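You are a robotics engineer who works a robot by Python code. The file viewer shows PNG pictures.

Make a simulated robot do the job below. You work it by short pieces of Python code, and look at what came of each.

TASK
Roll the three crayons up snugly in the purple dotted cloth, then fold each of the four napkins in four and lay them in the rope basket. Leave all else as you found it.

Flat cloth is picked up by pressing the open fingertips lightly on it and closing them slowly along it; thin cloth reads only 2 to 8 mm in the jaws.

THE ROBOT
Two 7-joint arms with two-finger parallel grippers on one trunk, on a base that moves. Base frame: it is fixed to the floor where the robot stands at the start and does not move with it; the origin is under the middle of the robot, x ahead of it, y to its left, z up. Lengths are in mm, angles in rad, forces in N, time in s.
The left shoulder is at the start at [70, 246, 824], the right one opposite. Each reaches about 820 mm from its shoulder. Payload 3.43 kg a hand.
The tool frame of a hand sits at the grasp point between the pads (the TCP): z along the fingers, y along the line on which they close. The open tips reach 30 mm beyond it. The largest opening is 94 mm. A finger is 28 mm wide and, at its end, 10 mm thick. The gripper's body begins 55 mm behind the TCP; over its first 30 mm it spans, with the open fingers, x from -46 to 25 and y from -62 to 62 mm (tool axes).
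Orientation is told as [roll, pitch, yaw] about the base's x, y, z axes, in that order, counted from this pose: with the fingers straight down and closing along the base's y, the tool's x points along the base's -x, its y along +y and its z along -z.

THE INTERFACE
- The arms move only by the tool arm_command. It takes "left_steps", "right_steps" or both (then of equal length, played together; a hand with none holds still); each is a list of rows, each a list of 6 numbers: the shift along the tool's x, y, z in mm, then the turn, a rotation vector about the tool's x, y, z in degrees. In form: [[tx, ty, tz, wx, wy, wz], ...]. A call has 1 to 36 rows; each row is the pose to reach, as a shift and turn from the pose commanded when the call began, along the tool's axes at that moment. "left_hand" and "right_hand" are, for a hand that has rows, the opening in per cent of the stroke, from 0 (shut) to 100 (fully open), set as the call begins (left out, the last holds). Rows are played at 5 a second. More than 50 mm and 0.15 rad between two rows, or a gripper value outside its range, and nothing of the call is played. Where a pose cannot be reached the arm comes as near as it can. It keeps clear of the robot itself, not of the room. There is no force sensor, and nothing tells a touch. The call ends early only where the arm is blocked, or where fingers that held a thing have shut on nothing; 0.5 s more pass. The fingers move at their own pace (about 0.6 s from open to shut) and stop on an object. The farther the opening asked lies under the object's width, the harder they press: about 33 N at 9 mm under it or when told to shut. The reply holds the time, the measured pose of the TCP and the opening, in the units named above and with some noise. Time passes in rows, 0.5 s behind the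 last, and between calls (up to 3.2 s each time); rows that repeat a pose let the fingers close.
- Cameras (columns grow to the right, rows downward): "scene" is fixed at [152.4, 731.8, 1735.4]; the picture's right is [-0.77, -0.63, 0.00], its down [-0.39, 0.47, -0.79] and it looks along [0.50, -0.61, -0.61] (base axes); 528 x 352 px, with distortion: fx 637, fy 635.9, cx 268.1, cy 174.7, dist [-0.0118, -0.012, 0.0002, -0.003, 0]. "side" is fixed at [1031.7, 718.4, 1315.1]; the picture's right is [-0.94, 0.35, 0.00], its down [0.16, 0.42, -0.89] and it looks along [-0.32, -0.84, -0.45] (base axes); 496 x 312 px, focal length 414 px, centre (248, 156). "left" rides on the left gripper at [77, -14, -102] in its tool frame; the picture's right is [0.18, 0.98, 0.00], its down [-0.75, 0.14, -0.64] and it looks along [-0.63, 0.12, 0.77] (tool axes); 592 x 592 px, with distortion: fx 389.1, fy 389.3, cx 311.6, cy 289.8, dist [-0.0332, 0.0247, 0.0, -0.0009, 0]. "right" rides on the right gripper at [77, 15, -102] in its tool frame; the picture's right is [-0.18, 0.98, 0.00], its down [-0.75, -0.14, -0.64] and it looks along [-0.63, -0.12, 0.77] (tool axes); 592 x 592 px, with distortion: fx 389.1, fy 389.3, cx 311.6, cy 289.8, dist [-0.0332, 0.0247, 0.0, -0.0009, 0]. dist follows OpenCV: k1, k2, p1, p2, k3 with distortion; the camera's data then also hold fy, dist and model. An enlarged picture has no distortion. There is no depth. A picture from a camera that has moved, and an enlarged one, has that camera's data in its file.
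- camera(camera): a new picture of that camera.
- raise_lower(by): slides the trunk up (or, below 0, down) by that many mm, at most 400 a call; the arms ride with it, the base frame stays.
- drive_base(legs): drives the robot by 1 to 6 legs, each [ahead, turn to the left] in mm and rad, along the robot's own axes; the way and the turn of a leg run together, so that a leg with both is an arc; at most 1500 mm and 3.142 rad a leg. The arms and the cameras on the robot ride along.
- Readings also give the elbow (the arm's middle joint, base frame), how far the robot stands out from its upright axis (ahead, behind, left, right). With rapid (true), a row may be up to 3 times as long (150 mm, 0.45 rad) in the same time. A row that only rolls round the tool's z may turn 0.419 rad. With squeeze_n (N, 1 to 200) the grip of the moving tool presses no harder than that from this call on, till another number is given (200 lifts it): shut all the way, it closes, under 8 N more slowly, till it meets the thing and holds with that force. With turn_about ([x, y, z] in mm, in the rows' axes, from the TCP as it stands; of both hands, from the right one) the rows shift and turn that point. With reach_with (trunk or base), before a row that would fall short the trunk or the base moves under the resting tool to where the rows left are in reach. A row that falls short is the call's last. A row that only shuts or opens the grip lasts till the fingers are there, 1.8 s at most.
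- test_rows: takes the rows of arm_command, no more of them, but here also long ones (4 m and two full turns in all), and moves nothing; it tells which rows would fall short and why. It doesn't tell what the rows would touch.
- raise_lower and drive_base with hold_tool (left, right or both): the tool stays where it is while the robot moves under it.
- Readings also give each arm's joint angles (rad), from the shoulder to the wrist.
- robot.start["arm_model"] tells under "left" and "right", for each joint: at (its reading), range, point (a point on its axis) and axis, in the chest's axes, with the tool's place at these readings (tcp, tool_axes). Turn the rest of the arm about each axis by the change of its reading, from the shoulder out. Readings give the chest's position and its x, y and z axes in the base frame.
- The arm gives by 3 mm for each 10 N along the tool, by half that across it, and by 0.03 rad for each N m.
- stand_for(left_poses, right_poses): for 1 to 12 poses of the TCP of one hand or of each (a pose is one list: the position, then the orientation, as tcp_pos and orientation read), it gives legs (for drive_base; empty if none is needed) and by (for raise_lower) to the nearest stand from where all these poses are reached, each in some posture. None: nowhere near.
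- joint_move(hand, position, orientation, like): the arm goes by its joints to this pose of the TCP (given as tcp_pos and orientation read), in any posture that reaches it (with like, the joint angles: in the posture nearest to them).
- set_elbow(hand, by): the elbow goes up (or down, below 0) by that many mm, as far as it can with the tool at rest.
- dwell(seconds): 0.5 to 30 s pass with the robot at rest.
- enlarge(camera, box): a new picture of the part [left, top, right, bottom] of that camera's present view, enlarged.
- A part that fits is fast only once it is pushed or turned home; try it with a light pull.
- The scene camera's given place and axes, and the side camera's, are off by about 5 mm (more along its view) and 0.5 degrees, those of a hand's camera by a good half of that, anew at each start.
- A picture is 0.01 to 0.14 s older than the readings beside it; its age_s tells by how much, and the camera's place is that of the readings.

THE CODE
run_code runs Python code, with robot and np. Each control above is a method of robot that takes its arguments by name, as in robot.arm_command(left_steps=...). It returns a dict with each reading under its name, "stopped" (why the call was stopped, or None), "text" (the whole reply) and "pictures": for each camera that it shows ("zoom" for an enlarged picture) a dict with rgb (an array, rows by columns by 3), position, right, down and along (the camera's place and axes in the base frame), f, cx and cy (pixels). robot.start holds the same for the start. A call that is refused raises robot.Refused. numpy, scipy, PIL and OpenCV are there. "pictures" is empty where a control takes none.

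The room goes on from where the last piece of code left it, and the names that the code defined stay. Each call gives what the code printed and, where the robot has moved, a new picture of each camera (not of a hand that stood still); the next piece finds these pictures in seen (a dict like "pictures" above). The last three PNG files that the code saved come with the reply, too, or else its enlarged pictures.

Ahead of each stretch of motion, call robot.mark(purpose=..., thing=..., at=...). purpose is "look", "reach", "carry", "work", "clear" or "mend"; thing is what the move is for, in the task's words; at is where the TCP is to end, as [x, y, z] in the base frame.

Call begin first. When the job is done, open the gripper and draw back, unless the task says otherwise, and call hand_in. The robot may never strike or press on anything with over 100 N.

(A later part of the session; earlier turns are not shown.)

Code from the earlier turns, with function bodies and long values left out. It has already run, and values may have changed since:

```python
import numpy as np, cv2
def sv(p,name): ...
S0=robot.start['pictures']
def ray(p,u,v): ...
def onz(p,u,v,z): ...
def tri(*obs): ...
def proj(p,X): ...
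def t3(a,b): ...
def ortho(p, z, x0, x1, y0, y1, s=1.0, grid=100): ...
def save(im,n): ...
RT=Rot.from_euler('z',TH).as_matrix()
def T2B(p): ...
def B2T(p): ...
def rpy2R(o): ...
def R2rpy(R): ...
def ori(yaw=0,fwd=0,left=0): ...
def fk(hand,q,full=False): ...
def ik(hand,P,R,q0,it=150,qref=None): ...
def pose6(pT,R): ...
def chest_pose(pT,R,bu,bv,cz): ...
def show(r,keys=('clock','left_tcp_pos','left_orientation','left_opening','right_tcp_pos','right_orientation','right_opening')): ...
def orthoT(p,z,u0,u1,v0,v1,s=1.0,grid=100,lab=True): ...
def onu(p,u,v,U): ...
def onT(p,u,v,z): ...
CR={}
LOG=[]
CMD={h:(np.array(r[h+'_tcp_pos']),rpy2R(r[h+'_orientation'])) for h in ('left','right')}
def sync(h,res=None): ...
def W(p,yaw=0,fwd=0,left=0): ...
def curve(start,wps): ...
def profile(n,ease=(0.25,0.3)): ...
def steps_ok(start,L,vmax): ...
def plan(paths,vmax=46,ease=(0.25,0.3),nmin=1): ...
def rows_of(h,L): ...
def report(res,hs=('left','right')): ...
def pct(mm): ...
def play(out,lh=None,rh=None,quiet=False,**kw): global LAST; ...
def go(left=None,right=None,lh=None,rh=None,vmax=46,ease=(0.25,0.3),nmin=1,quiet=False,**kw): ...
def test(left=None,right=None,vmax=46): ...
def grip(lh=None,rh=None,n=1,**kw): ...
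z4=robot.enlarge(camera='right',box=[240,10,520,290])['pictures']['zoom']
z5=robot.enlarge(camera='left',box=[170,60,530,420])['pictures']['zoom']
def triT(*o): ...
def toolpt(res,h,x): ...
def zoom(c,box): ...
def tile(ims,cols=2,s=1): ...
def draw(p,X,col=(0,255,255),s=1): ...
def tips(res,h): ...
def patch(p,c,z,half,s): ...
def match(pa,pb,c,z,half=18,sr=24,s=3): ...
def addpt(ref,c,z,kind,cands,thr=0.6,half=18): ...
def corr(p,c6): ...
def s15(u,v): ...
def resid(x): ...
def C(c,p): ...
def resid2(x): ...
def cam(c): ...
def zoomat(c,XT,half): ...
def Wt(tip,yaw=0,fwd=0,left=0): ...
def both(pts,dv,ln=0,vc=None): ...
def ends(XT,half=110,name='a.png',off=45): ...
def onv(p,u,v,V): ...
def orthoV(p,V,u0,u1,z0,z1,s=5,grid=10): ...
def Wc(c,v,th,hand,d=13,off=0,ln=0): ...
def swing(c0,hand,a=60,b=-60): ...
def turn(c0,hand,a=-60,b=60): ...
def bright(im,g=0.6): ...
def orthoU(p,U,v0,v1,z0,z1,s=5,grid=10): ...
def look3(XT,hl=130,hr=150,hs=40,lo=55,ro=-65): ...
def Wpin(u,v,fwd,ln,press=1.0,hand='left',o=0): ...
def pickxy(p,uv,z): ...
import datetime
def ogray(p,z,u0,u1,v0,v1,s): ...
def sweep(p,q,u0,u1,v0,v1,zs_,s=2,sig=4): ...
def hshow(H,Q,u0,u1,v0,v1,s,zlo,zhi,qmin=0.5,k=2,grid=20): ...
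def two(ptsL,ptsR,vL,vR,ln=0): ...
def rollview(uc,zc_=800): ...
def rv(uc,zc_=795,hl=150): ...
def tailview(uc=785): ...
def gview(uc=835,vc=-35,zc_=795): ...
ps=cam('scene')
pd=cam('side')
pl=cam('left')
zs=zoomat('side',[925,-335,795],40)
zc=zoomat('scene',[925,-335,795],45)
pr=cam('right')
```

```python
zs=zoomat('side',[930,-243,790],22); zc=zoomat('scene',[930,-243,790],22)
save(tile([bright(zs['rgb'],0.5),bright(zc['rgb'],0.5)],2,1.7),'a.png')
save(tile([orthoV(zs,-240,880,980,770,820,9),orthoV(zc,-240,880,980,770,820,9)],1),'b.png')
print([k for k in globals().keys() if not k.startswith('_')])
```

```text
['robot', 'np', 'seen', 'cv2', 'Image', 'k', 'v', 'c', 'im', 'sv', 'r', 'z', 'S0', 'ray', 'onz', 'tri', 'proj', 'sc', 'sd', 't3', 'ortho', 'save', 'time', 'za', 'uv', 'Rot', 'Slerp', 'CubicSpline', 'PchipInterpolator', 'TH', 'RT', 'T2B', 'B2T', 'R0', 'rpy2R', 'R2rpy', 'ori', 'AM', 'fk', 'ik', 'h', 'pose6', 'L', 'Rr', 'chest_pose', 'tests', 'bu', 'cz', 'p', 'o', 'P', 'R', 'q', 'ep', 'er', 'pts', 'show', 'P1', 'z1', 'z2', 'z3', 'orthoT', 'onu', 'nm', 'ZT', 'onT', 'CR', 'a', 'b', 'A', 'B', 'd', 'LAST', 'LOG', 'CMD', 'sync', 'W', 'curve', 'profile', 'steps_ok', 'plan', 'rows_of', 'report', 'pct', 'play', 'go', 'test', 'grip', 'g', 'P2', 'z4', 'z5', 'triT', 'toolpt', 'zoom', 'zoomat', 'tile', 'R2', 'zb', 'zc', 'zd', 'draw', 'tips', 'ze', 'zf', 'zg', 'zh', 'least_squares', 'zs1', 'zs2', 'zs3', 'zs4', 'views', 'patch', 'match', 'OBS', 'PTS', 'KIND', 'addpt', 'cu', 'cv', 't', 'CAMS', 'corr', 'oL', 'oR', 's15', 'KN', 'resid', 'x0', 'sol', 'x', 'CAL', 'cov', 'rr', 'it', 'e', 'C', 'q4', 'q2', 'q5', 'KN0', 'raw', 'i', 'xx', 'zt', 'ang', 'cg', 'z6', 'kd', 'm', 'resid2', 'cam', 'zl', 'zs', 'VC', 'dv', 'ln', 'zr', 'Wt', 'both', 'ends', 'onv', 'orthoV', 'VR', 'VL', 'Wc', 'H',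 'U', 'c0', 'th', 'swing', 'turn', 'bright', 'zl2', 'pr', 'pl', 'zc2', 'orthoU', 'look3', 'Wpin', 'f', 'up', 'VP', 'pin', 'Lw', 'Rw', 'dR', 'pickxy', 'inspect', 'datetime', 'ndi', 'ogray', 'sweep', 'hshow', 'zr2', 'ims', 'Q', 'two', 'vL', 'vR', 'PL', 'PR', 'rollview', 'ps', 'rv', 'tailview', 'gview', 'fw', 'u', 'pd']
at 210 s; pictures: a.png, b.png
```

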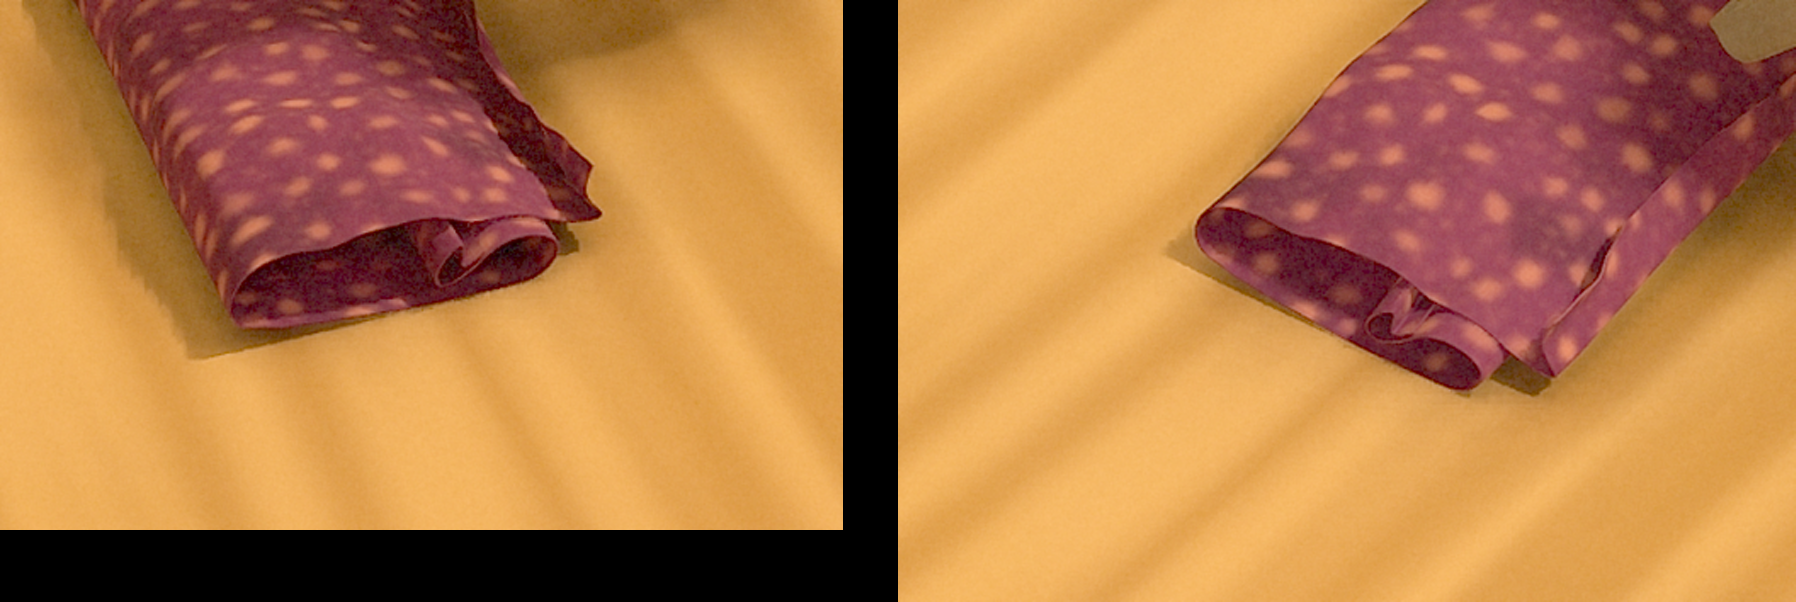

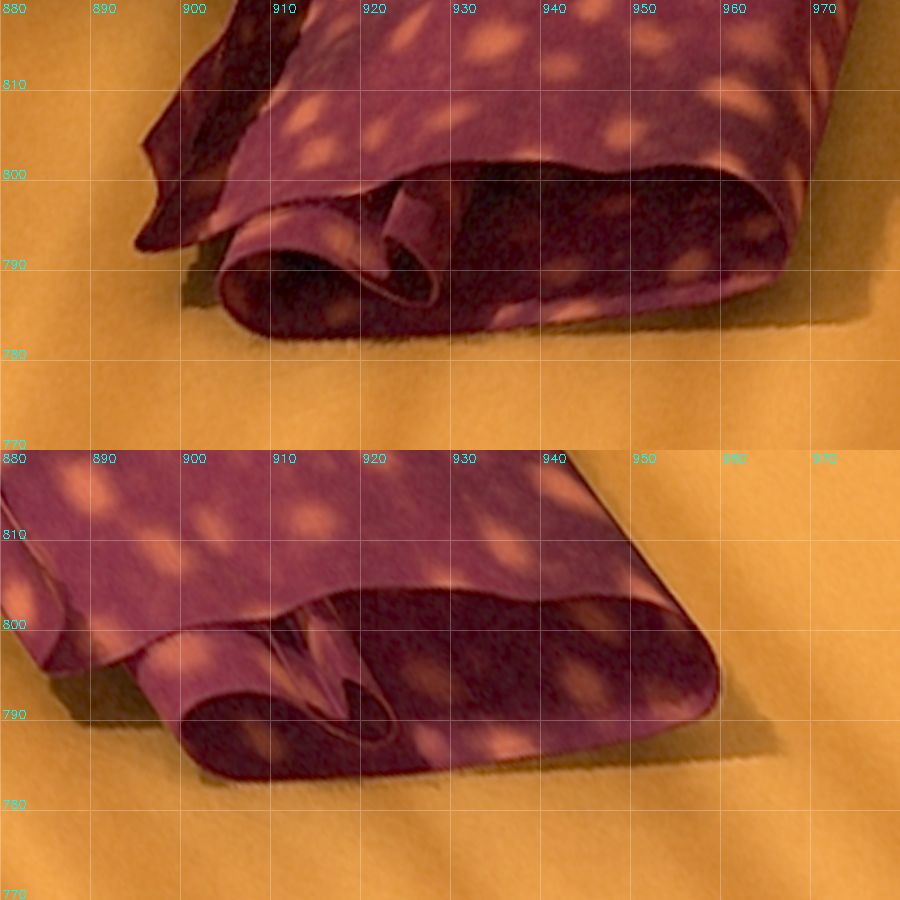

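```python
print(CR)
print(type(S0), S0.keys() if hasattr(S0,'keys') else '')
for n in ['z1','z2','z3','z4','z5','za','zb','zd','ze','zf','zg','zh','zs1','zs2','zs3','zs4','z6','zt','zl','zr','zl2','zr2','zc2']:
    x=globals()[n]
    if isinstance(x,dict) and 'rgb' in x: print(n,x['rgb'].shape,B2T(x['position']).round(0),round(x['f']))
print(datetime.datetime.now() if hasattr(datetime,'datetime') else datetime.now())
print(len(LOG)); print(LOG[-3:])
ims=[globals()[n]['rgb'] for n in ['z2','z3','z4','z5','za','zb','zd','ze','zf','zg','zh','z6'] if isinstance(globals()[n],dict)]
save(tile([cv2.resize(i,(450,int(450*i.shape[0]/i.shape[1]))) for i in ims],4),'a.png')
```

```text
{'green': (array([ 957.18482103, -356.04514723]), np.float64(-17.302655274282237)), 'red': (array([ 996.33207627, -276.56383831]), np.float64(-5.416632052112646)), 'black': (array([1044.82490256, -208.09899137]), np.float64(2.8669483636761046))}
<class 'dict'> dict_keys(['scene', 'right', 'left', 'side'])
z1 (592, 592, 3) [808. 207. 966.] 1635
z2 (592, 592, 3) [ 803. -119.  964.] 495
z3 (592, 592, 3) [ 769.  126. 1315.] 1270
z4 (592, 592, 3) [ 890. -316.  986.] 813
z5 (592, 592, 3) [776. 212. 997.] 633
za (354, 528, 3) [ 247.  705. 1735.] 3738
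zb (312, 496, 3) [1117.  576. 1315.] 2482
zd (312, 496, 3) [1117.  576. 1315.] 1613
ze (592, 592, 3) [ 890. -316.  986.] 2290
zf (592, 592, 3) [ 890. -316.  986.] 2279
zg (592, 592, 3) [776. 212. 997.] 2277
zh (592, 592, 3) [776. 212. 997.] 2269
zs1 (354, 528, 3) [ 247.  705. 1735.] 2805
zs2 (312, 496, 3) [1121.  578. 1309.] 1613
zs3 (312, 496, 3) [1117.  576. 1315.] 1434
zs4 (354, 528, 3) [ 247.  705. 1735.] 2803
z6 (592, 592, 3) [ 888. -320.  912.] 711
zl (592, 592, 3) [794.  98. 987.] 670
zr (592, 592, 3) [ 796. -192.  989.] 670
zl2 (592, 592, 3) [904. 105. 941.] 878
zr2 (592, 592, 3) [ 910. -188.  945.] 878
zc2 (354, 528, 3) [ 247.  710. 1737.] 4006
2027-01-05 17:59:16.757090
91
[{'stopped': None, 'text': "clock: 205.0\nleft_tcp_pos: [801.0, 237.1, 864.7]\nleft_orientation: [-0.002, -0.003, -1.44]\nleft_opening: 29.6\nleft_joint angles: [1.955, 0.958, 1.059, 2.18, -1.047, -1.532, 0.033]\nleft_elbow: [609.0, 498.0, 1145.0]\nright_tcp_pos: [832.8, 75.1, 813.4]\nright_orientation: [0.0, 0.002, 1.66]\nright_opening: 27.0\nright_joint angles: [1.588, 0.281, 1.318, 1.754, -1.133, -1.581, 0.414]\nright_elbow: [814.0, -250.0, 1086.0]\nright joints allow a turn about the tool's z of: [3.316, -3.665]\ntrunk travel left (down, up): [-670.0, 170.0]\nrobot x, y, heading: [422.2, 0.9, 0.133]\nstands out: [470.0, 270.0, 540.0, 360.0]\nchest position: [422.3, 0.9, 1088.5]\nchest axes: [[0.9916, 0.1297, -0.0001], [-0.1297, 0.9916, -0.0001], [0.0001, 0.0001, 1.0]]", 'clock': 205.0, 'left_tcp_pos': [801.0, 237.1, 864.7], 'left_orientation': [-0.002, -0.003, -1.44], 'left_opening': 29.6, 'left_joint angles': [1.955, 0.958, 1.059, 2.18, -1.047, -1.532, 0.033], 'left_elbow': [609.0, 498.0, 1145.0], 'right_tcp_pos': [832.8, 75.1, 813.4], 'right_orientation': [0.0, 0.002, 1.66], 'right_opening':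 27.0, 'right_joint angles': [1.588, 0.281, 1.318, 1.754, -1.133, -1.581, 0.414], 'right_elbow': [814.0, -250.0, 1086.0], "right joints allow a turn about the tool's z of": [3.316, -3.665], 'trunk travel left (down, up)': [-670.0, 170.0], 'robot x, y, heading': [422.2, 0.9, 0.133], 'stands out': [470.0, 270.0, 540.0, 360.0], 'chest position': [422.3, 0.9, 1088.5], 'chest axes': [[0.9916, 0.1297, -0.0001], [-0.1297, 0.9916, -0.0001], [0.0001, 0.0001, 1.0]], 'pictures': {}}, {'stopped': None, 'text': "clock: 207.0\nleft_tcp_pos: [801.1, 237.1, 864.7]\nleft_orientation: [-0.002, -0.003, -1.44]\nleft_opening: 29.6\nleft_joint angles: [1.953, 0.958, 1.058, 2.18, -1.049, -1.531, 0.033]\nleft_elbow: [609.0, 498.0, 1146.0]\nright_tcp_pos: [832.1, 71.7, 857.7]\nright_orientation: [-0.138, -0.007, 1.667]\nright_opening: 26.6\nright_joint angles: [1.7, 0.318, 1.333, 1.887, -1.178, -1.604, 0.522]\nright_elbow: [812.0, -260.0, 1119.0]\nright joints allow a turn about the tool's z of: [3.142, -3.665]\ntrunk travel left (down, up): [-670.0, 170.0]\nrobot x, y, heading: [422.2, 0.9, 0.133]\nstands out: [460.0, 270.0, 540.0, 370.0]\nchest position: [422.4, 0.9, 1089.2]\nchest axes: [[0.9916, 0.1297, -0.0002], [-0.1297, 0.9916, -0.0001], [0.0002, 0.0001, 1.0]]", 'clock': 207.0, 'left_tcp_pos': [801.1, 237.1, 864.7], 'left_orientation': [-0.002, -0.003, -1.44], 'left_opening': 29.6, 'left_joint angles': [1.953, 0.958, 1.058, 2.18, -1.049, -1.531, 0.033], 'left_elbow': [609.0, 498.0, 1146.0], 'right_tcp_pos': [832.1, 71.7, 857.7], 'right_orientation': [-0.138, -0.007, 1.667], 'right_opening': 26.6, 'right_joint angles': [1.7, 0.318, 1.333, 1.887, -1.178, -1.604, 0.522], 'right_elbow': [812.0, -260.0, 1119.0], "right joints allow a turn about the tool's z of": [3.142, -3.665], 'trunk travel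 left (down, up)': [-670.0, 170.0], 'robot x, y, heading': [422.2, 0.9, 0.133], 'stands out': [460.0, 270.0, 540.0, 370.0], 'chest position': [422.4, 0.9, 1089.2], 'chest axes': [[0.9916, 0.1297, -0.0002], [-0.1297, 0.9916, -0.0001], [0.0002, 0.0001, 1.0]], 'pictures': {}}, {'stopped': 'stopped in row 10 (right hand): the held thing left the tool; the commanded pose is now the measured one', 'text': "clock: 209.5\nleft_tcp_pos: [801.1, 237.0, 864.7]\nleft_orientation: [-0.002, -0.003, -1.44]\nleft_opening: 29.6\nleft_joint angles: [1.957, 0.96, 1.059, 2.18, -1.044, -1.534, 0.033]\nleft_elbow: [608.0, 498.0, 1145.0]\nright_tcp_pos: [928.0, -215.2, 841.1]\nright_orientation: [-0.873, -0.002, 1.709]\nright_opening: 24.3\nright_joint angles: [1.613, 1.445, 1.07, 2.386, -2.546, -1.086, 0.168]\nright_elbow: [623.0, -508.0, 1076.0]\nright joints allow a turn about the tool's z of: [2.793, -4.189]\ntrunk travel left (down, up): [-667.0, 173.0]\nrobot x, y, heading: [422.2, 0.9, 0.133]\nstands out: [510.0, 270.0, 540.0, 600.0]\nchest position: [422.3, 0.8, 1087.4]\nchest axes: [[0.9916, 0.1297, -0.0001], [-0.1297, 0.9916, 0.0], [0.0001, 0.0, 1.0]]\nstopped in row 10 (right hand): the held thing left the tool; the commanded pose is now the measured one", 'clock': 209.5, 'left_tcp_pos': [801.1, 237.0, 864.7], 'left_orientation': [-0.002, -0.003, -1.44], 'left_opening': 29.6, 'left_joint angles': [1.957, 0.96, 1.059, 2.18, -1.044, -1.534, 0.033], 'left_elbow': [608.0, 498.0, 1145.0], 'right_tcp_pos': [928.0, -215.2, 841.1], 'right_orientation': [-0.873, -0.002, 1.709], 'right_opening': 24.3, 'right_joint angles': [1.613, 1.445, 1.07, 2.386, -2.546, -1.086, 0.168], 'right_elbow': [623.0, -508.0, 1076.0], "right joints allow a turn about the tool's z of": [2.793, -4.189], 'trunk travel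 left (down, up)': [-667.0, 173.0], 'robot x, y, heading': [422.2, 0.9, 0.133], 'stands out': [510.0, 270.0, 540.0, 600.0], 'chest position': [422.3, 0.8, 1087.4], 'chest axes': [[0.9916, 0.1297, -0.0001], [-0.1297, 0.9916, 0.0], [0.0001, 0.0, 1.0]], 'stopped in row 10 (right hand)': 'the held thing left the tool; the commanded pose is now the measured one', 'pictures': {}}]
at 210 s; pictures: a.png
```

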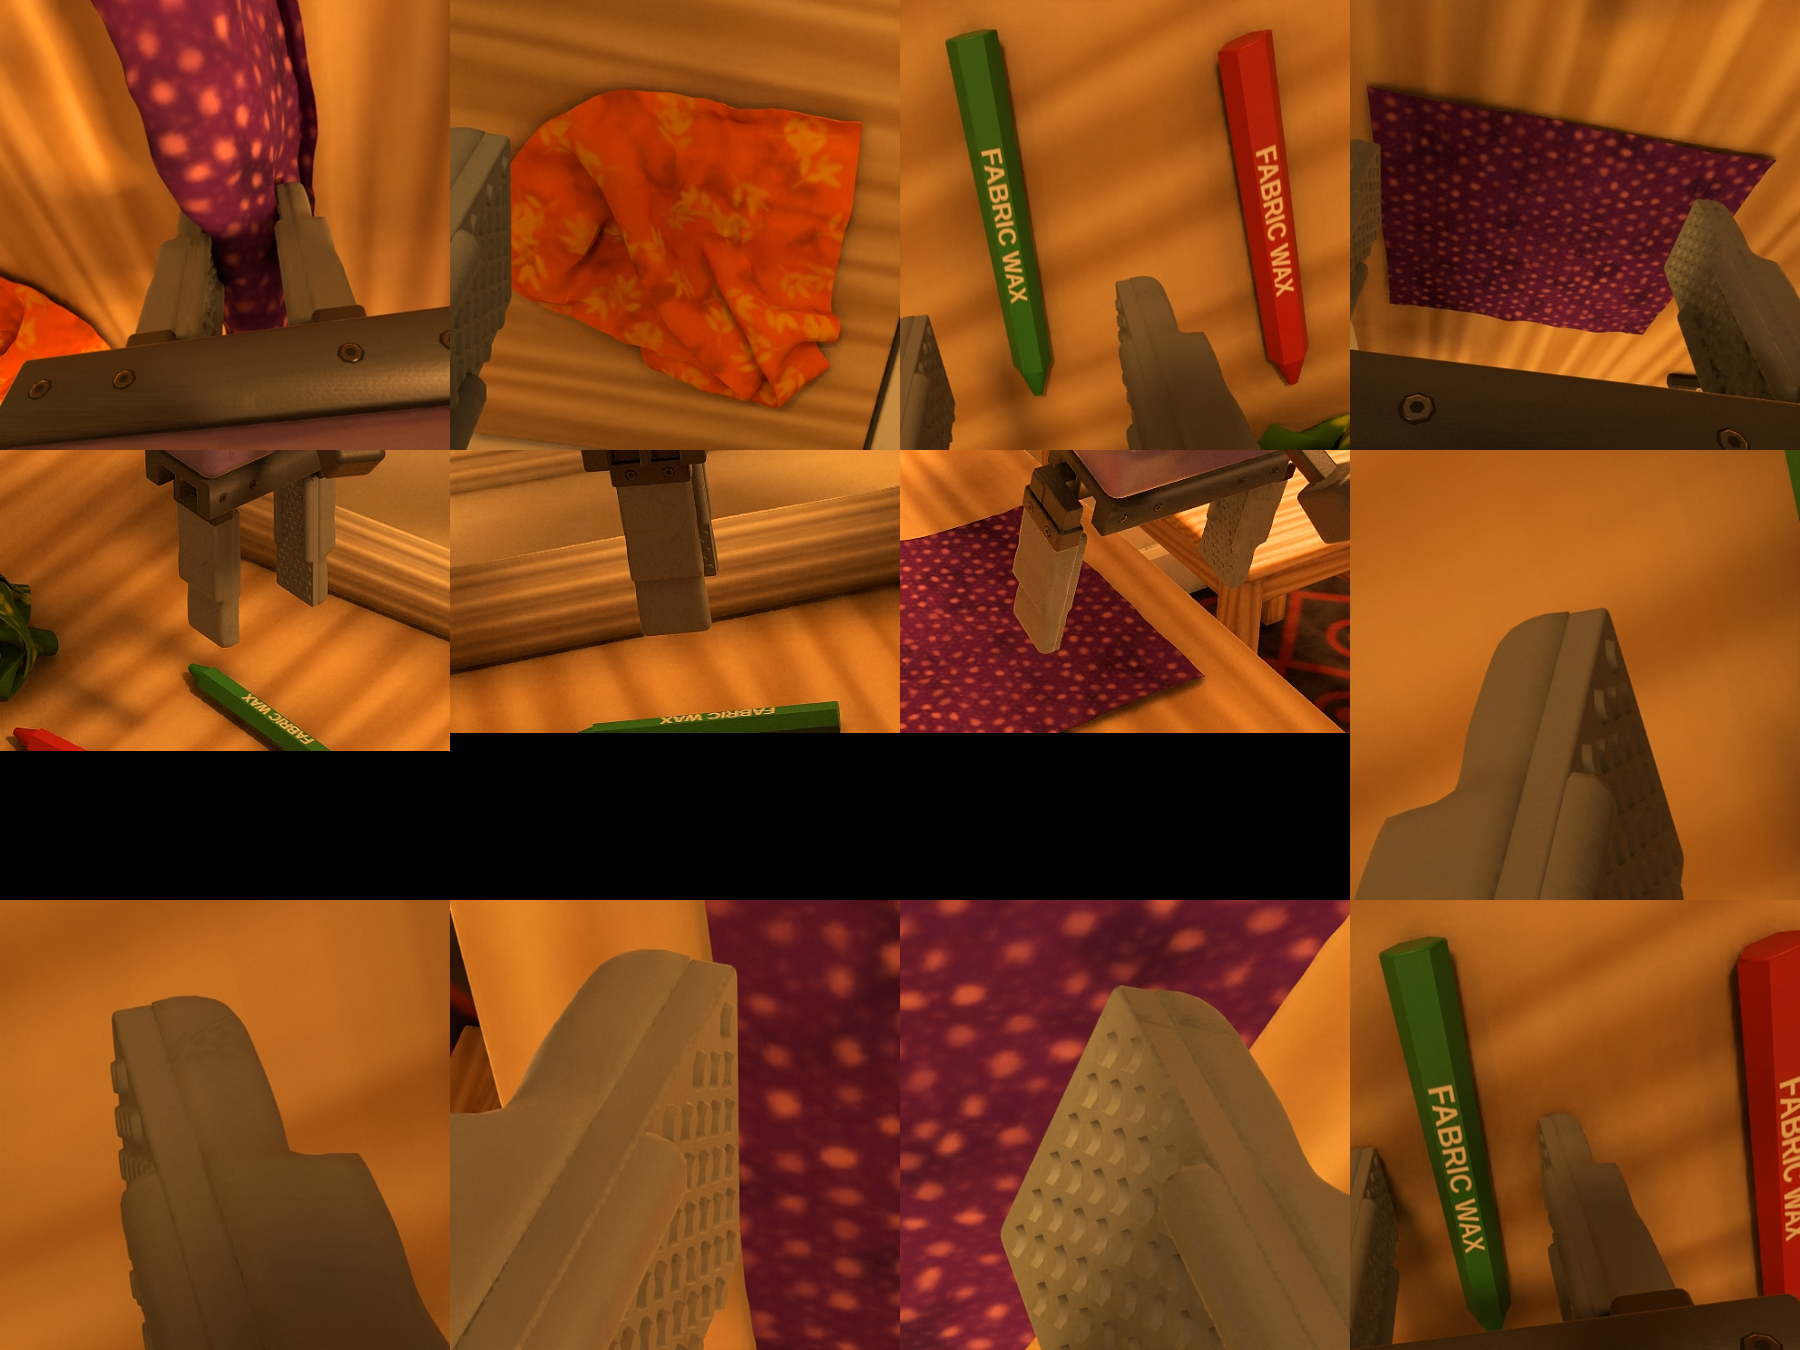

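```python
save(tile([bright(orthoT(z4,786,880,1060,-420,-220,4,20)),bright(orthoT(z5,781,680,980,-180,120,2.4,20))],2),'a.png')
for i,r_ in enumerate(LOG):
    def ps_(h):
        R=rpy2R(r_[h+'_orientation']); tip=B2T(np.array(r_[h+'_tcp_pos'])+30*R[:,2]); zT=RT.T@R[:,2]
        return '%s tip(%4.0f,%4.0f,%5.1f) fwd%4.0f o%4.1f'%(h[0],*tip,np.degrees(np.arctan2(-zT[0],-zT[2])),r_[h+'_opening'])
    print(i,r_['clock'],ps_('left'),'|',ps_('right'))
```

```text
0 10.9 l tip( 790, 102,890.1) fwd   0 o93.9 | r tip( 961,-353,854.6) fwd  -0 o44.5
1 12.4 l tip( 789, 103,891.0) fwd  -0 o93.9 | r tip( 958,-357,779.7) fwd  -0 o44.5
2 13.6 l tip( 790, 102,890.6) fwd   0 o93.9 | r tip( 958,-357,782.0) fwd   0 o28.9
3 14.6 l tip( 790, 102,890.6) fwd   0 o93.9 | r tip( 959,-358,781.8) fwd   0 o14.8
4 18.8 l tip( 790, 102,891.0) fwd   0 o93.9 | r tip( 794, -42,784.5) fwd  -0 o14.1
5 19.4 l tip( 790, 102,890.9) fwd   0 o93.9 | r tip( 795, -42,784.2) fwd  -0 o34.2
6 23.4 l tip( 790, 102,890.9) fwd   0 o93.9 | r tip( 996,-277,782.1) fwd  -0 o34.2
7 25.1 l tip( 790, 102,890.9) fwd   0 o93.9 | r tip( 996,-277,782.6) fwd   0 o14.1
8 28.8 l tip( 790, 102,890.6) fwd   0 o93.9 | r tip( 811, -41,796.1) fwd   0 o14.1
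9 29.8 l tip( 790, 102,890.8) fwd   0 o93.9 | r tip( 811, -41,796.1) fwd   0 o34.2
10 33.3 l tip( 790, 102,891.0) fwd   0 o93.9 | r tip(1045,-209,782.5) fwd  -0 o34.2
11 34.9 l tip( 790, 102,890.8) fwd   0 o93.9 | r tip(1045,-209,781.9) fwd  -0 o14.1
12 38.4 l tip( 790, 102,890.7) fwd   0 o93.9 | r tip( 802, -41,796.5) fwd   0 o14.1
13 39.0 l tip( 790, 102,890.8) fwd   0 o93.9 | r tip( 802, -41,796.4) fwd   0 o31.9
14 41.1 l tip( 731,  20,781.0) fwd  -0 o31.5 | r tip( 730, -97,780.9) fwd   0 o31.9
15 41.6 l tip( 731,  20,781.0) fwd  -0 o31.5 | r tip( 731, -97,780.8) fwd  -0 o31.9
16 43.8 l tip( 742,  19,781.0) fwd  -0 o 1.9 | r tip( 743, -97,780.8) fwd  -0 o 1.9
17 47.5 l tip( 796,  20,827.0) fwd  20 o 1.9 | r tip( 796, -97,826.9) fwd  20 o 1.9
18 48.7 l tip( 802,  20,838.8) fwd  27 o 1.9 | r tip( 802, -97,839.6) fwd  27 o 1.9
19 50.9 l tip( 835,  19,821.2) fwd  34 o 1.9 | r tip( 835, -97,820.5) fwd  35 o 1.9
20 52.3 l tip( 851,  19,808.3) fwd  35 o 1.9 | r tip( 851, -97,808.3) fwd  35 o 1.9
21 54.0 l tip( 846,  20,791.7) fwd  25 o 1.9 | r tip( 846, -96,792.0) fwd  25 o 1.9
22 56.2 l tip( 846,  19,791.3) fwd  25 o 1.9 | r tip( 872, -93,811.8) fwd  18 o12.2
23 57.9 l tip( 846,  20,791.6) fwd  25 o 1.9 | r tip( 819, -64,812.3) fwd   0 o46.0
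24 59.4 l tip( 846,  20,791.5) fwd  25 o 1.9 | r tip( 817, -65,783.6) fwd   0 o46.0
25 62.1 l tip( 846,  20,791.6) fwd  25 o 1.9 | r tip( 820, -64,784.8) fwd   0 o22.0
26 63.6 l tip( 866,  27,800.3) fwd  22 o14.1 | r tip( 821, -64,784.8) fwd   0 o21.7
27 66.2 l tip( 835,  70,835.2) fwd  -0 o46.0 | r tip( 830, -64,817.7) fwd  -0 o19.4
28 69.4 l tip( 862,  72,837.9) fwd   0 o46.0 | r tip( 864, -64,814.7) fwd -16 o19.4
29 71.2 l tip( 862,  72,837.8) fwd   0 o46.0 | r tip( 855, -64,800.5) fwd   0 o19.4
30 71.9 l tip( 862,  72,837.7) fwd   0 o46.0 | r tip( 853, -64,800.5) fwd   0 o58.1
31 76.0 l tip( 890, -17,787.2) fwd  43 o 0.0 | r tip( 842, -57,783.3) fwd   0 o86.3
32 78.0 l tip( 890, -17,787.2) fwd  43 o 0.0 | r tip( 789, -49,782.9) fwd   0 o86.3
33 78.9 l tip( 890, -17,787.2) fwd  43 o 0.0 | r tip( 808, -49,783.6) fwd   0 o86.3
34 83.5 l tip( 890, -17,787.2) fwd  43 o 0.0 | r tip( 808, -49,785.1) fwd  -0 o27.4
35 87.8 l tip( 851,  -6,840.4) fwd  57 o39.9 | r tip( 832, -50,819.8) fwd -60 o26.6
36 92.7 l tip( 900, -12,812.4) fwd  40 o 0.0 | r tip( 819, -49,786.6) fwd  -0 o16.7
37 93.9 l tip( 898,  -2,787.7) fwd  43 o 0.0 | r tip( 818, -49,786.6) fwd   0 o16.7
38 96.0 l tip( 898,  -2,787.6) fwd  43 o 0.0 | r tip( 772, -46,783.5) fwd  -0 o38.0
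39 98.8 l tip( 790,  99,860.0) fwd  -0 o30.0 | r tip( 872, -30,850.0) fwd   0 o38.0
40 100.2 l tip( 790, 100,859.9) fwd  -0 o30.0 | r tip( 884, -20,783.9) fwd   0 o38.0
41 102.2 l tip( 790,  99,859.9) fwd  -0 o30.0 | r tip( 884, -20,783.9) fwd   0 o14.1
42 104.5 l tip( 786,  80,830.2) fwd  -0 o69.9 | r tip( 800, -36,797.4) fwd  -0 o14.1
43 105.1 l tip( 785,  80,830.3) fwd  -0 o69.9 | r tip( 800, -36,797.2) fwd  -0 o23.9
44 107.3 l tip( 768,  54,811.7) fwd  -0 o43.7 | r tip( 793,-120,819.6) fwd  -0 o36.1
45 109.2 l tip( 729,  29,781.0) fwd  -0 o29.3 | r tip( 729,-107,780.7) fwd  -0 o30.0
46 111.2 l tip( 729,  29,781.0) fwd  -0 o 2.3 | r tip( 729,-107,780.8) fwd  -0 o 5.3
47 116.4 l tip( 786,  29,837.8) fwd  26 o 1.9 | r tip( 786,-107,838.1) fwd  26 o 2.3
48 118.0 l tip( 804,  29,849.5) fwd  30 o 1.9 | r tip( 804,-108,849.8) fwd  30 o 2.3
49 120.4 l tip( 843,  28,822.8) fwd  35 o 1.9 | r tip( 843,-107,823.0) fwd  35 o 2.3
50 123.7 l tip( 842,  29,789.0) fwd  22 o 1.9 | r tip( 842,-108,789.0) fwd  22 o 2.3
51 129.3 l tip( 843,  28,788.7) fwd  22 o 9.9 | r tip( 843,-107,788.7) fwd  22 o10.3
52 131.7 l tip( 894,  22,799.9) fwd   0 o 9.9 | r tip( 884,-112,800.0) fwd   0 o10.3
53 132.9 l tip( 895,  22,780.9) fwd   0 o23.9 | r tip( 884,-112,780.8) fwd  -0 o24.3
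54 135.3 l tip( 895,  22,780.9) fwd  -0 o 1.9 | r tip( 884,-112,780.8) fwd  -0 o 2.3
55 139.1 l tip( 824,  22,857.7) fwd  -6 o 1.9 | r tip( 824,-112,850.9) fwd  -6 o 1.9
56 140.5 l tip( 806,  22,868.1) fwd  -9 o 1.9 | r tip( 804,-112,860.0) fwd  -9 o 1.9
57 143.1 l tip( 765,  22,871.0) fwd  -9 o 1.9 | r tip( 763,-112,863.2) fwd  -9 o 1.9
58 145.3 l tip( 794,  22,890.0) fwd  -9 o 1.9 | r tip( 787,-113,880.7) fwd  -9 o 1.9
59 149.1 l tip( 941,  22,783.3) fwd  -0 o 1.9 | r tip( 930,-112,783.2) fwd   0 o 1.9
60 149.8 l tip( 940,  22,784.2) fwd   0 o19.8 | r tip( 930,-112,784.0) fwd   0 o19.8
61 152.3 l tip( 768,  52,812.4) fwd  -0 o19.8 | r tip( 766,-124,812.0) fwd   0 o19.8
62 153.8 l tip( 773,  54,780.9) fwd  -0 o22.8 | r tip( 774,-125,781.1) fwd  -0 o22.8
63 155.4 l tip( 773,  54,780.9) fwd   0 o 2.7 | r tip( 774,-125,781.1) fwd  -0 o 2.7
64 158.8 l tip( 815,  55,812.7) fwd  12 o 2.7 | r tip( 815,-126,812.9) fwd  12 o 2.7
65 159.9 l tip( 821,  55,820.6) fwd  12 o 2.7 | r tip( 820,-126,821.0) fwd  12 o 2.7
66 161.7 l tip( 815,  55,833.4) fwd  10 o 2.7 | r tip( 815,-126,833.9) fwd  10 o 2.7
67 165.2 l tip( 857,  55,800.9) fwd  35 o 2.3 | r tip( 856,-126,801.2) fwd  35 o 2.7
68 165.9 l tip( 857,  55,799.4) fwd  35 o11.0 | r tip( 856,-126,799.2) fwd  35 o10.6
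69 169.2 l tip( 939,  24,808.1) fwd   0 o11.0 | r tip( 930,-113,807.9) fwd   0 o10.6
70 170.7 l tip( 934,  22,780.9) fwd   0 o19.4 | r tip( 924,-112,780.8) fwd   0 o18.6
71 171.9 l tip( 935,  22,781.0) fwd   0 o 1.5 | r tip( 925,-112,781.1) fwd   0 o 4.6
72 177.1 l tip( 828,  22,847.3) fwd -15 o 1.9 | r tip( 832,-112,840.0) fwd -15 o 1.9
73 180.5 l tip( 806,  22,802.2) fwd -26 o 1.9 | r tip( 813,-112,802.8) fwd -26 o 1.9
74 181.9 l tip( 805,  22,789.8) fwd -27 o 1.9 | r tip( 810,-112,790.7) fwd -27 o 1.9
75 183.4 l tip( 801,  22,785.1) fwd -14 o 1.9 | r tip( 806,-113,785.5) fwd -14 o 1.9
76 184.7 l tip( 795,  21,784.7) fwd  -5 o16.0 | r tip( 800,-113,785.5) fwd  -5 o16.0
77 186.0 l tip( 795,  22,781.4) fwd  -0 o16.0 | r tip( 798,-112,781.2) fwd  -0 o16.0
78 187.9 l tip( 768,  22,781.3) fwd  -0 o16.0 | r tip( 772,-112,781.4) fwd   0 o16.0
79 189.4 l tip( 783,  11,787.3) fwd  -0 o16.0 | r tip( 782, -97,787.6) fwd   0 o16.0
80 190.7 l tip( 787,  11,781.6) fwd  -0 o16.0 | r tip( 788, -97,781.9) fwd   0 o16.0
81 192.2 l tip( 769,  11,781.5) fwd  -0 o16.0 | r tip( 768, -97,781.5) fwd   0 o16.0
82 193.5 l tip( 779,  11,794.5) fwd   1 o16.0 | r tip( 779, -97,795.4) fwd   1 o16.0
83 195.4 l tip( 789,  11,781.2) fwd   1 o 3.8 | r tip( 790, -97,781.1) fwd   1 o 3.0
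84 196.7 l tip( 780,  11,781.1) fwd   1 o30.0 | r tip( 780, -97,781.1) fwd   1 o30.0
85 197.7 l tip( 781,  14,799.9) fwd   0 o29.6 | r tip( 781, -98,799.9) fwd   0 o30.0
86 199.7 l tip( 825, 130,834.7) fwd   0 o29.6 | r tip( 837, -36,822.4) fwd   0 o75.6
87 201.1 l tip( 825, 130,834.8) fwd   0 o29.6 | r tip( 835, -35,783.3) fwd   0 o71.8
88 205.0 l tip( 825, 130,834.7) fwd   0 o29.6 | r tip( 835, -35,783.4) fwd   0 o27.0
89 207.0 l tip( 825, 130,834.7) fwd   0 o29.6 | r tip( 838, -38,828.0) fwd  -8 o26.6
90 209.5 l tip( 825, 129,834.7) fwd   0 o29.6 | r tip( 915,-335,821.8) fwd -50 o24.3
at 210 s; pictures: a.png
```

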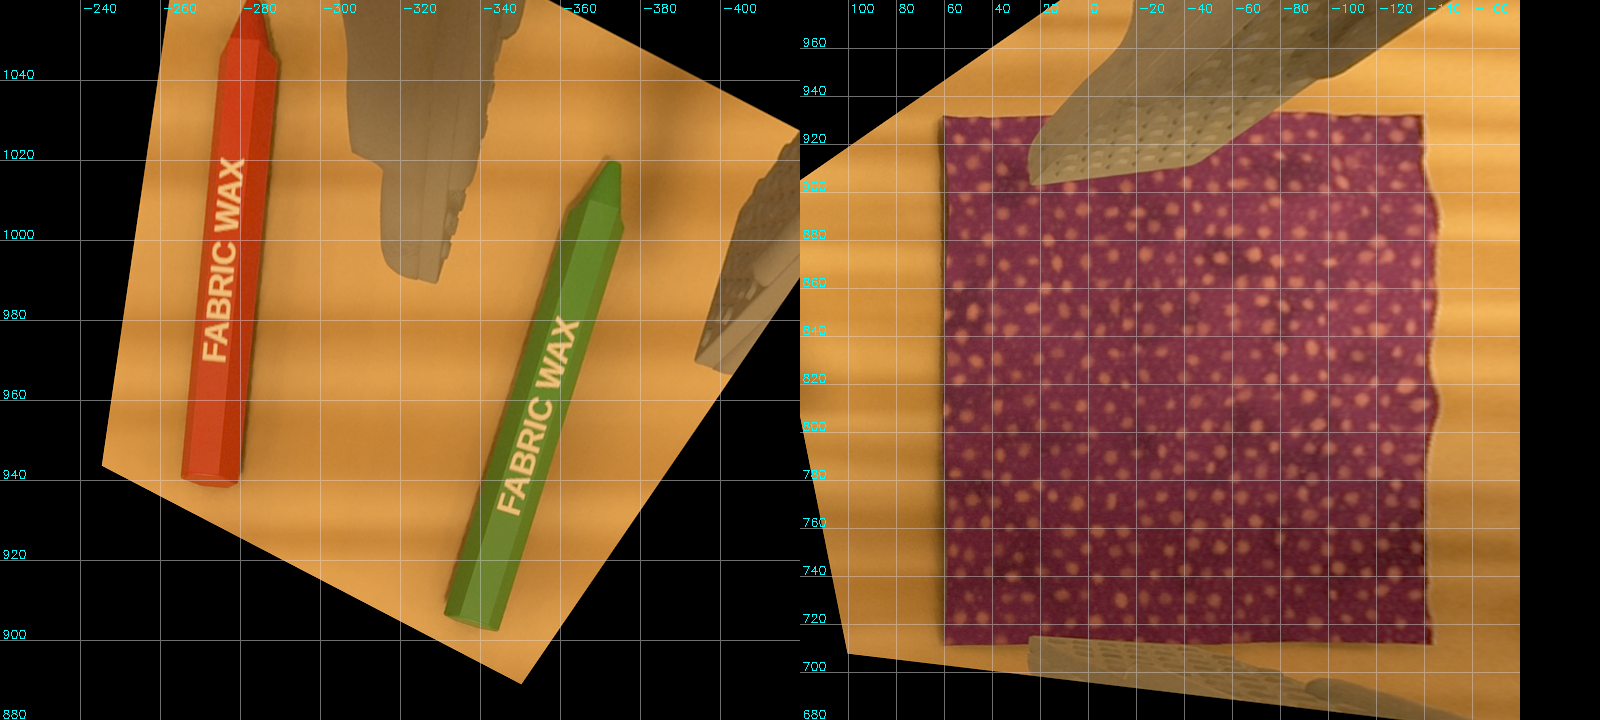

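```python
pr=cam('right'); print(B2T(pr['position']))
zr=zoomat('right',[910,-340,795],130); zs=zoomat('side',[925,-330,795],30); zc=zoomat('scene',[925,-310,795],32)
print(B2T(zs['position']),B2T(zc['position']))
ims=[]
for z_ in (795,802):
    ims+= [bright(orthoT(p_,z_,875,985,-420,-280,4.3,10)) for p_ in (zs,zc,pr)]
save(tile(ims,3),'a.png')
save(tile([bright(zs['rgb']),bright(zc['rgb'])],2,1.75),'b.png')
```

```text
[ 799.54492509 -416.87445871  901.97070641]
[1121.05461448  578.02153141 1309.48748547] [ 247.44193378  709.6015386  1736.89090647]
at 210 s; pictures: a.png, b.png
```

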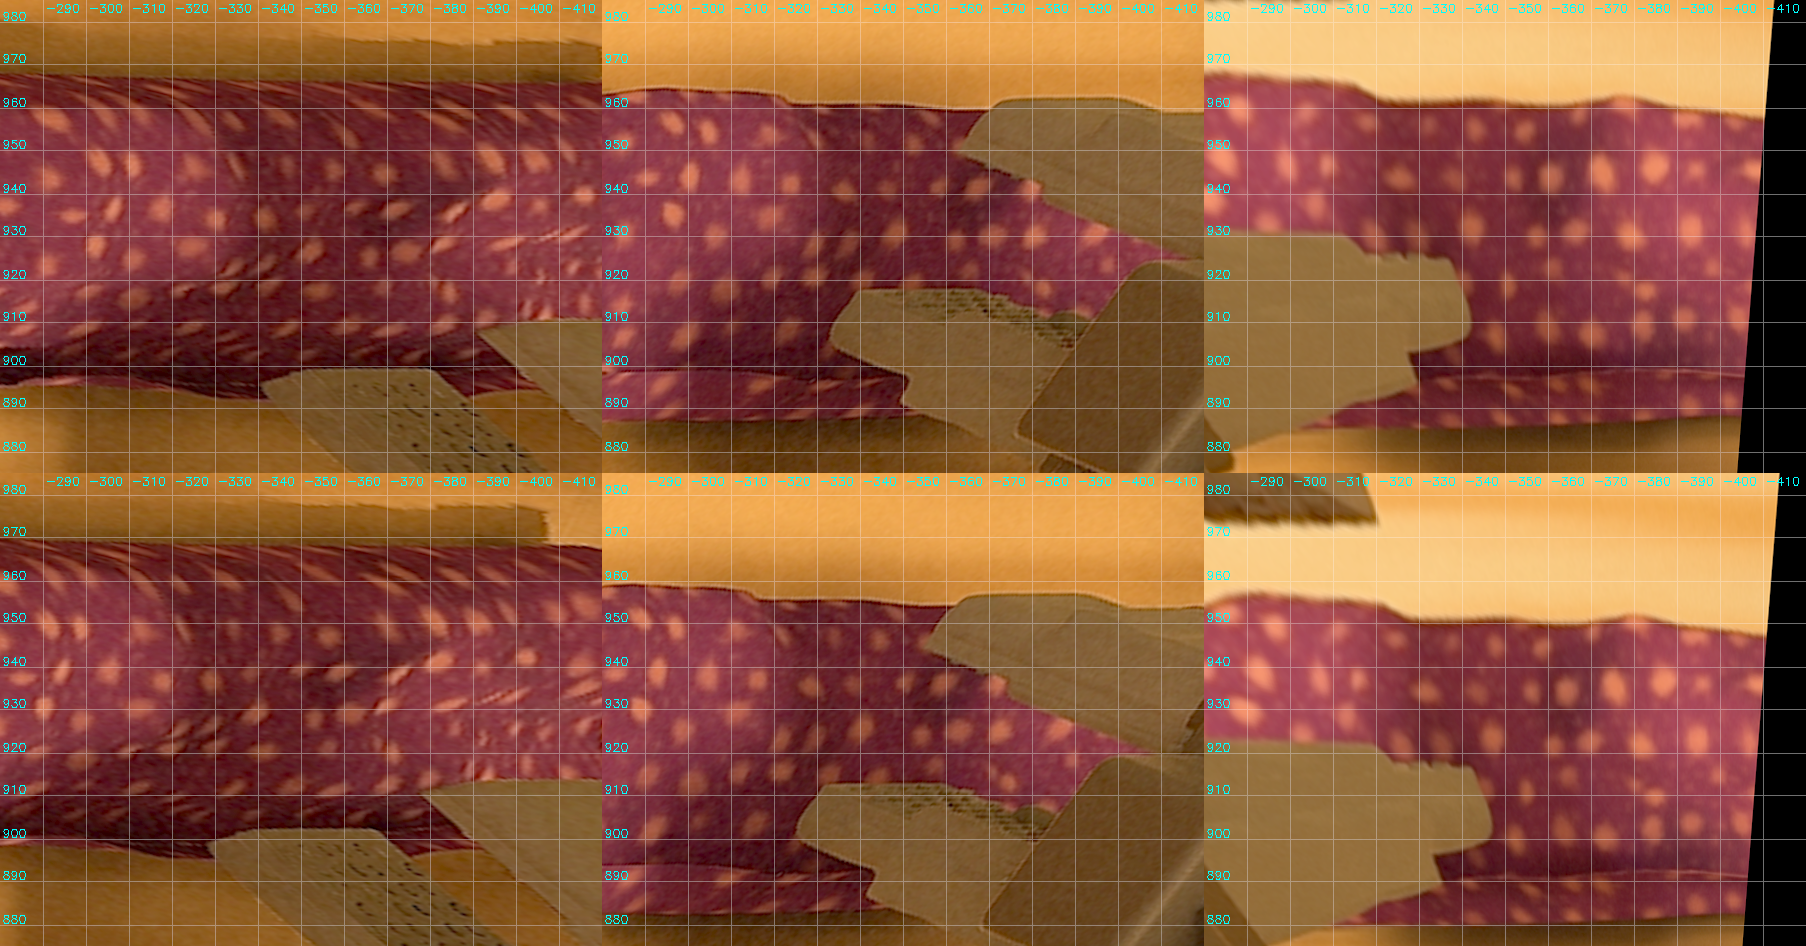

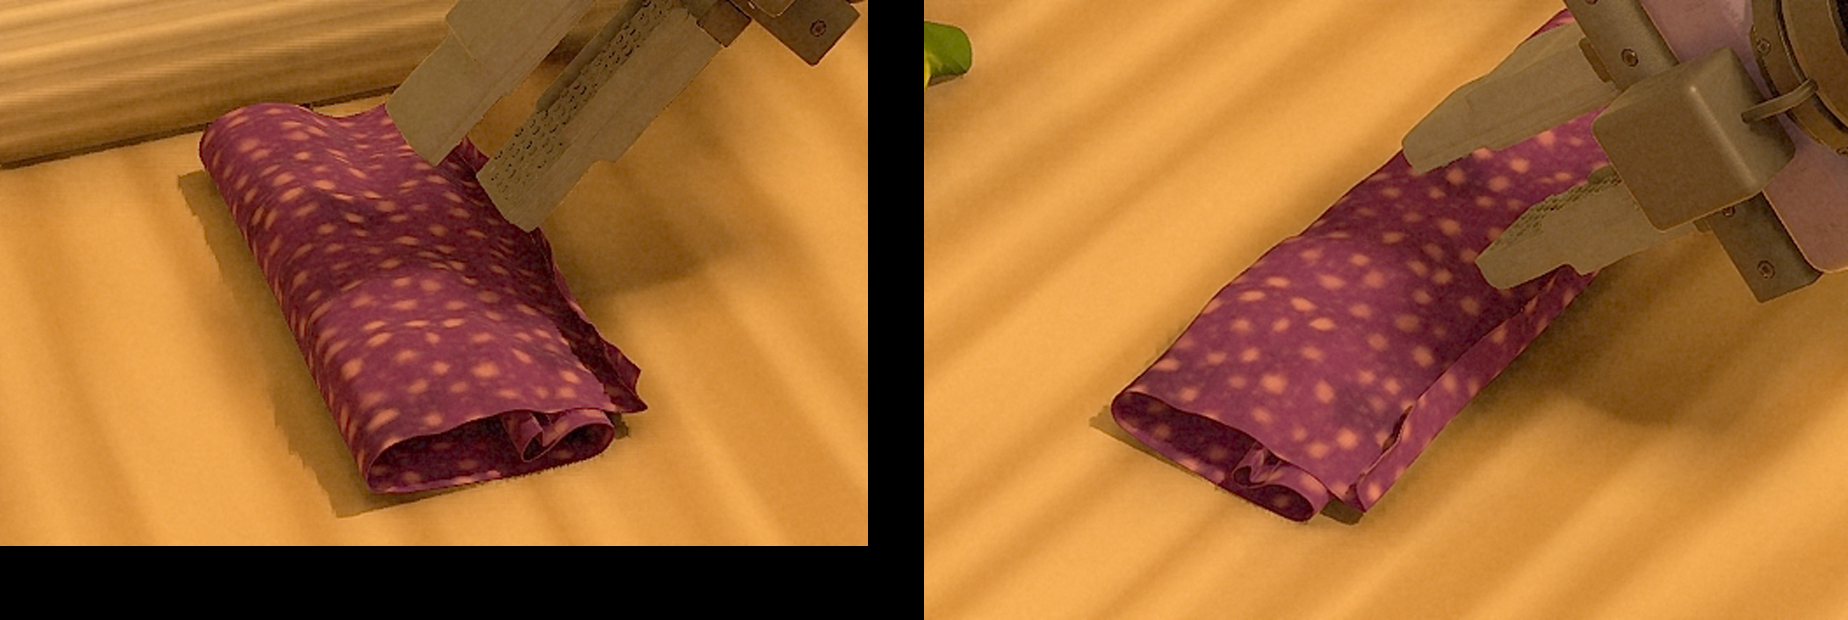

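```python
robot.mark(purpose='mend',thing='outer hem of the purple dotted cloth',at=Wt([906,-340,795],90,-42)[0].tolist())
r=go(right=[Wt([891,-338,815],90,-45),Wt([888,-340,798],90,-42),Wt([906,-340,795],90,-42)],vmax=14,quiet=True)
zs=zoomat('side',[910,-335,795],24); zc=zoomat('scene',[910,-330,795],26); zr=zoomat('right',[905,-345,792],130)
save(tile([bright(zs['rgb']),bright(zc['rgb']),bright(zr['rgb'])],2,1.5),'a.png')
print(r['right_opening'],B2T(r['right_tcp_pos']))
```

```text
24.3 [ 885.7901682  -339.74057444  817.3       ]
at 212 s; pictures: scene, right, side, a.png
```

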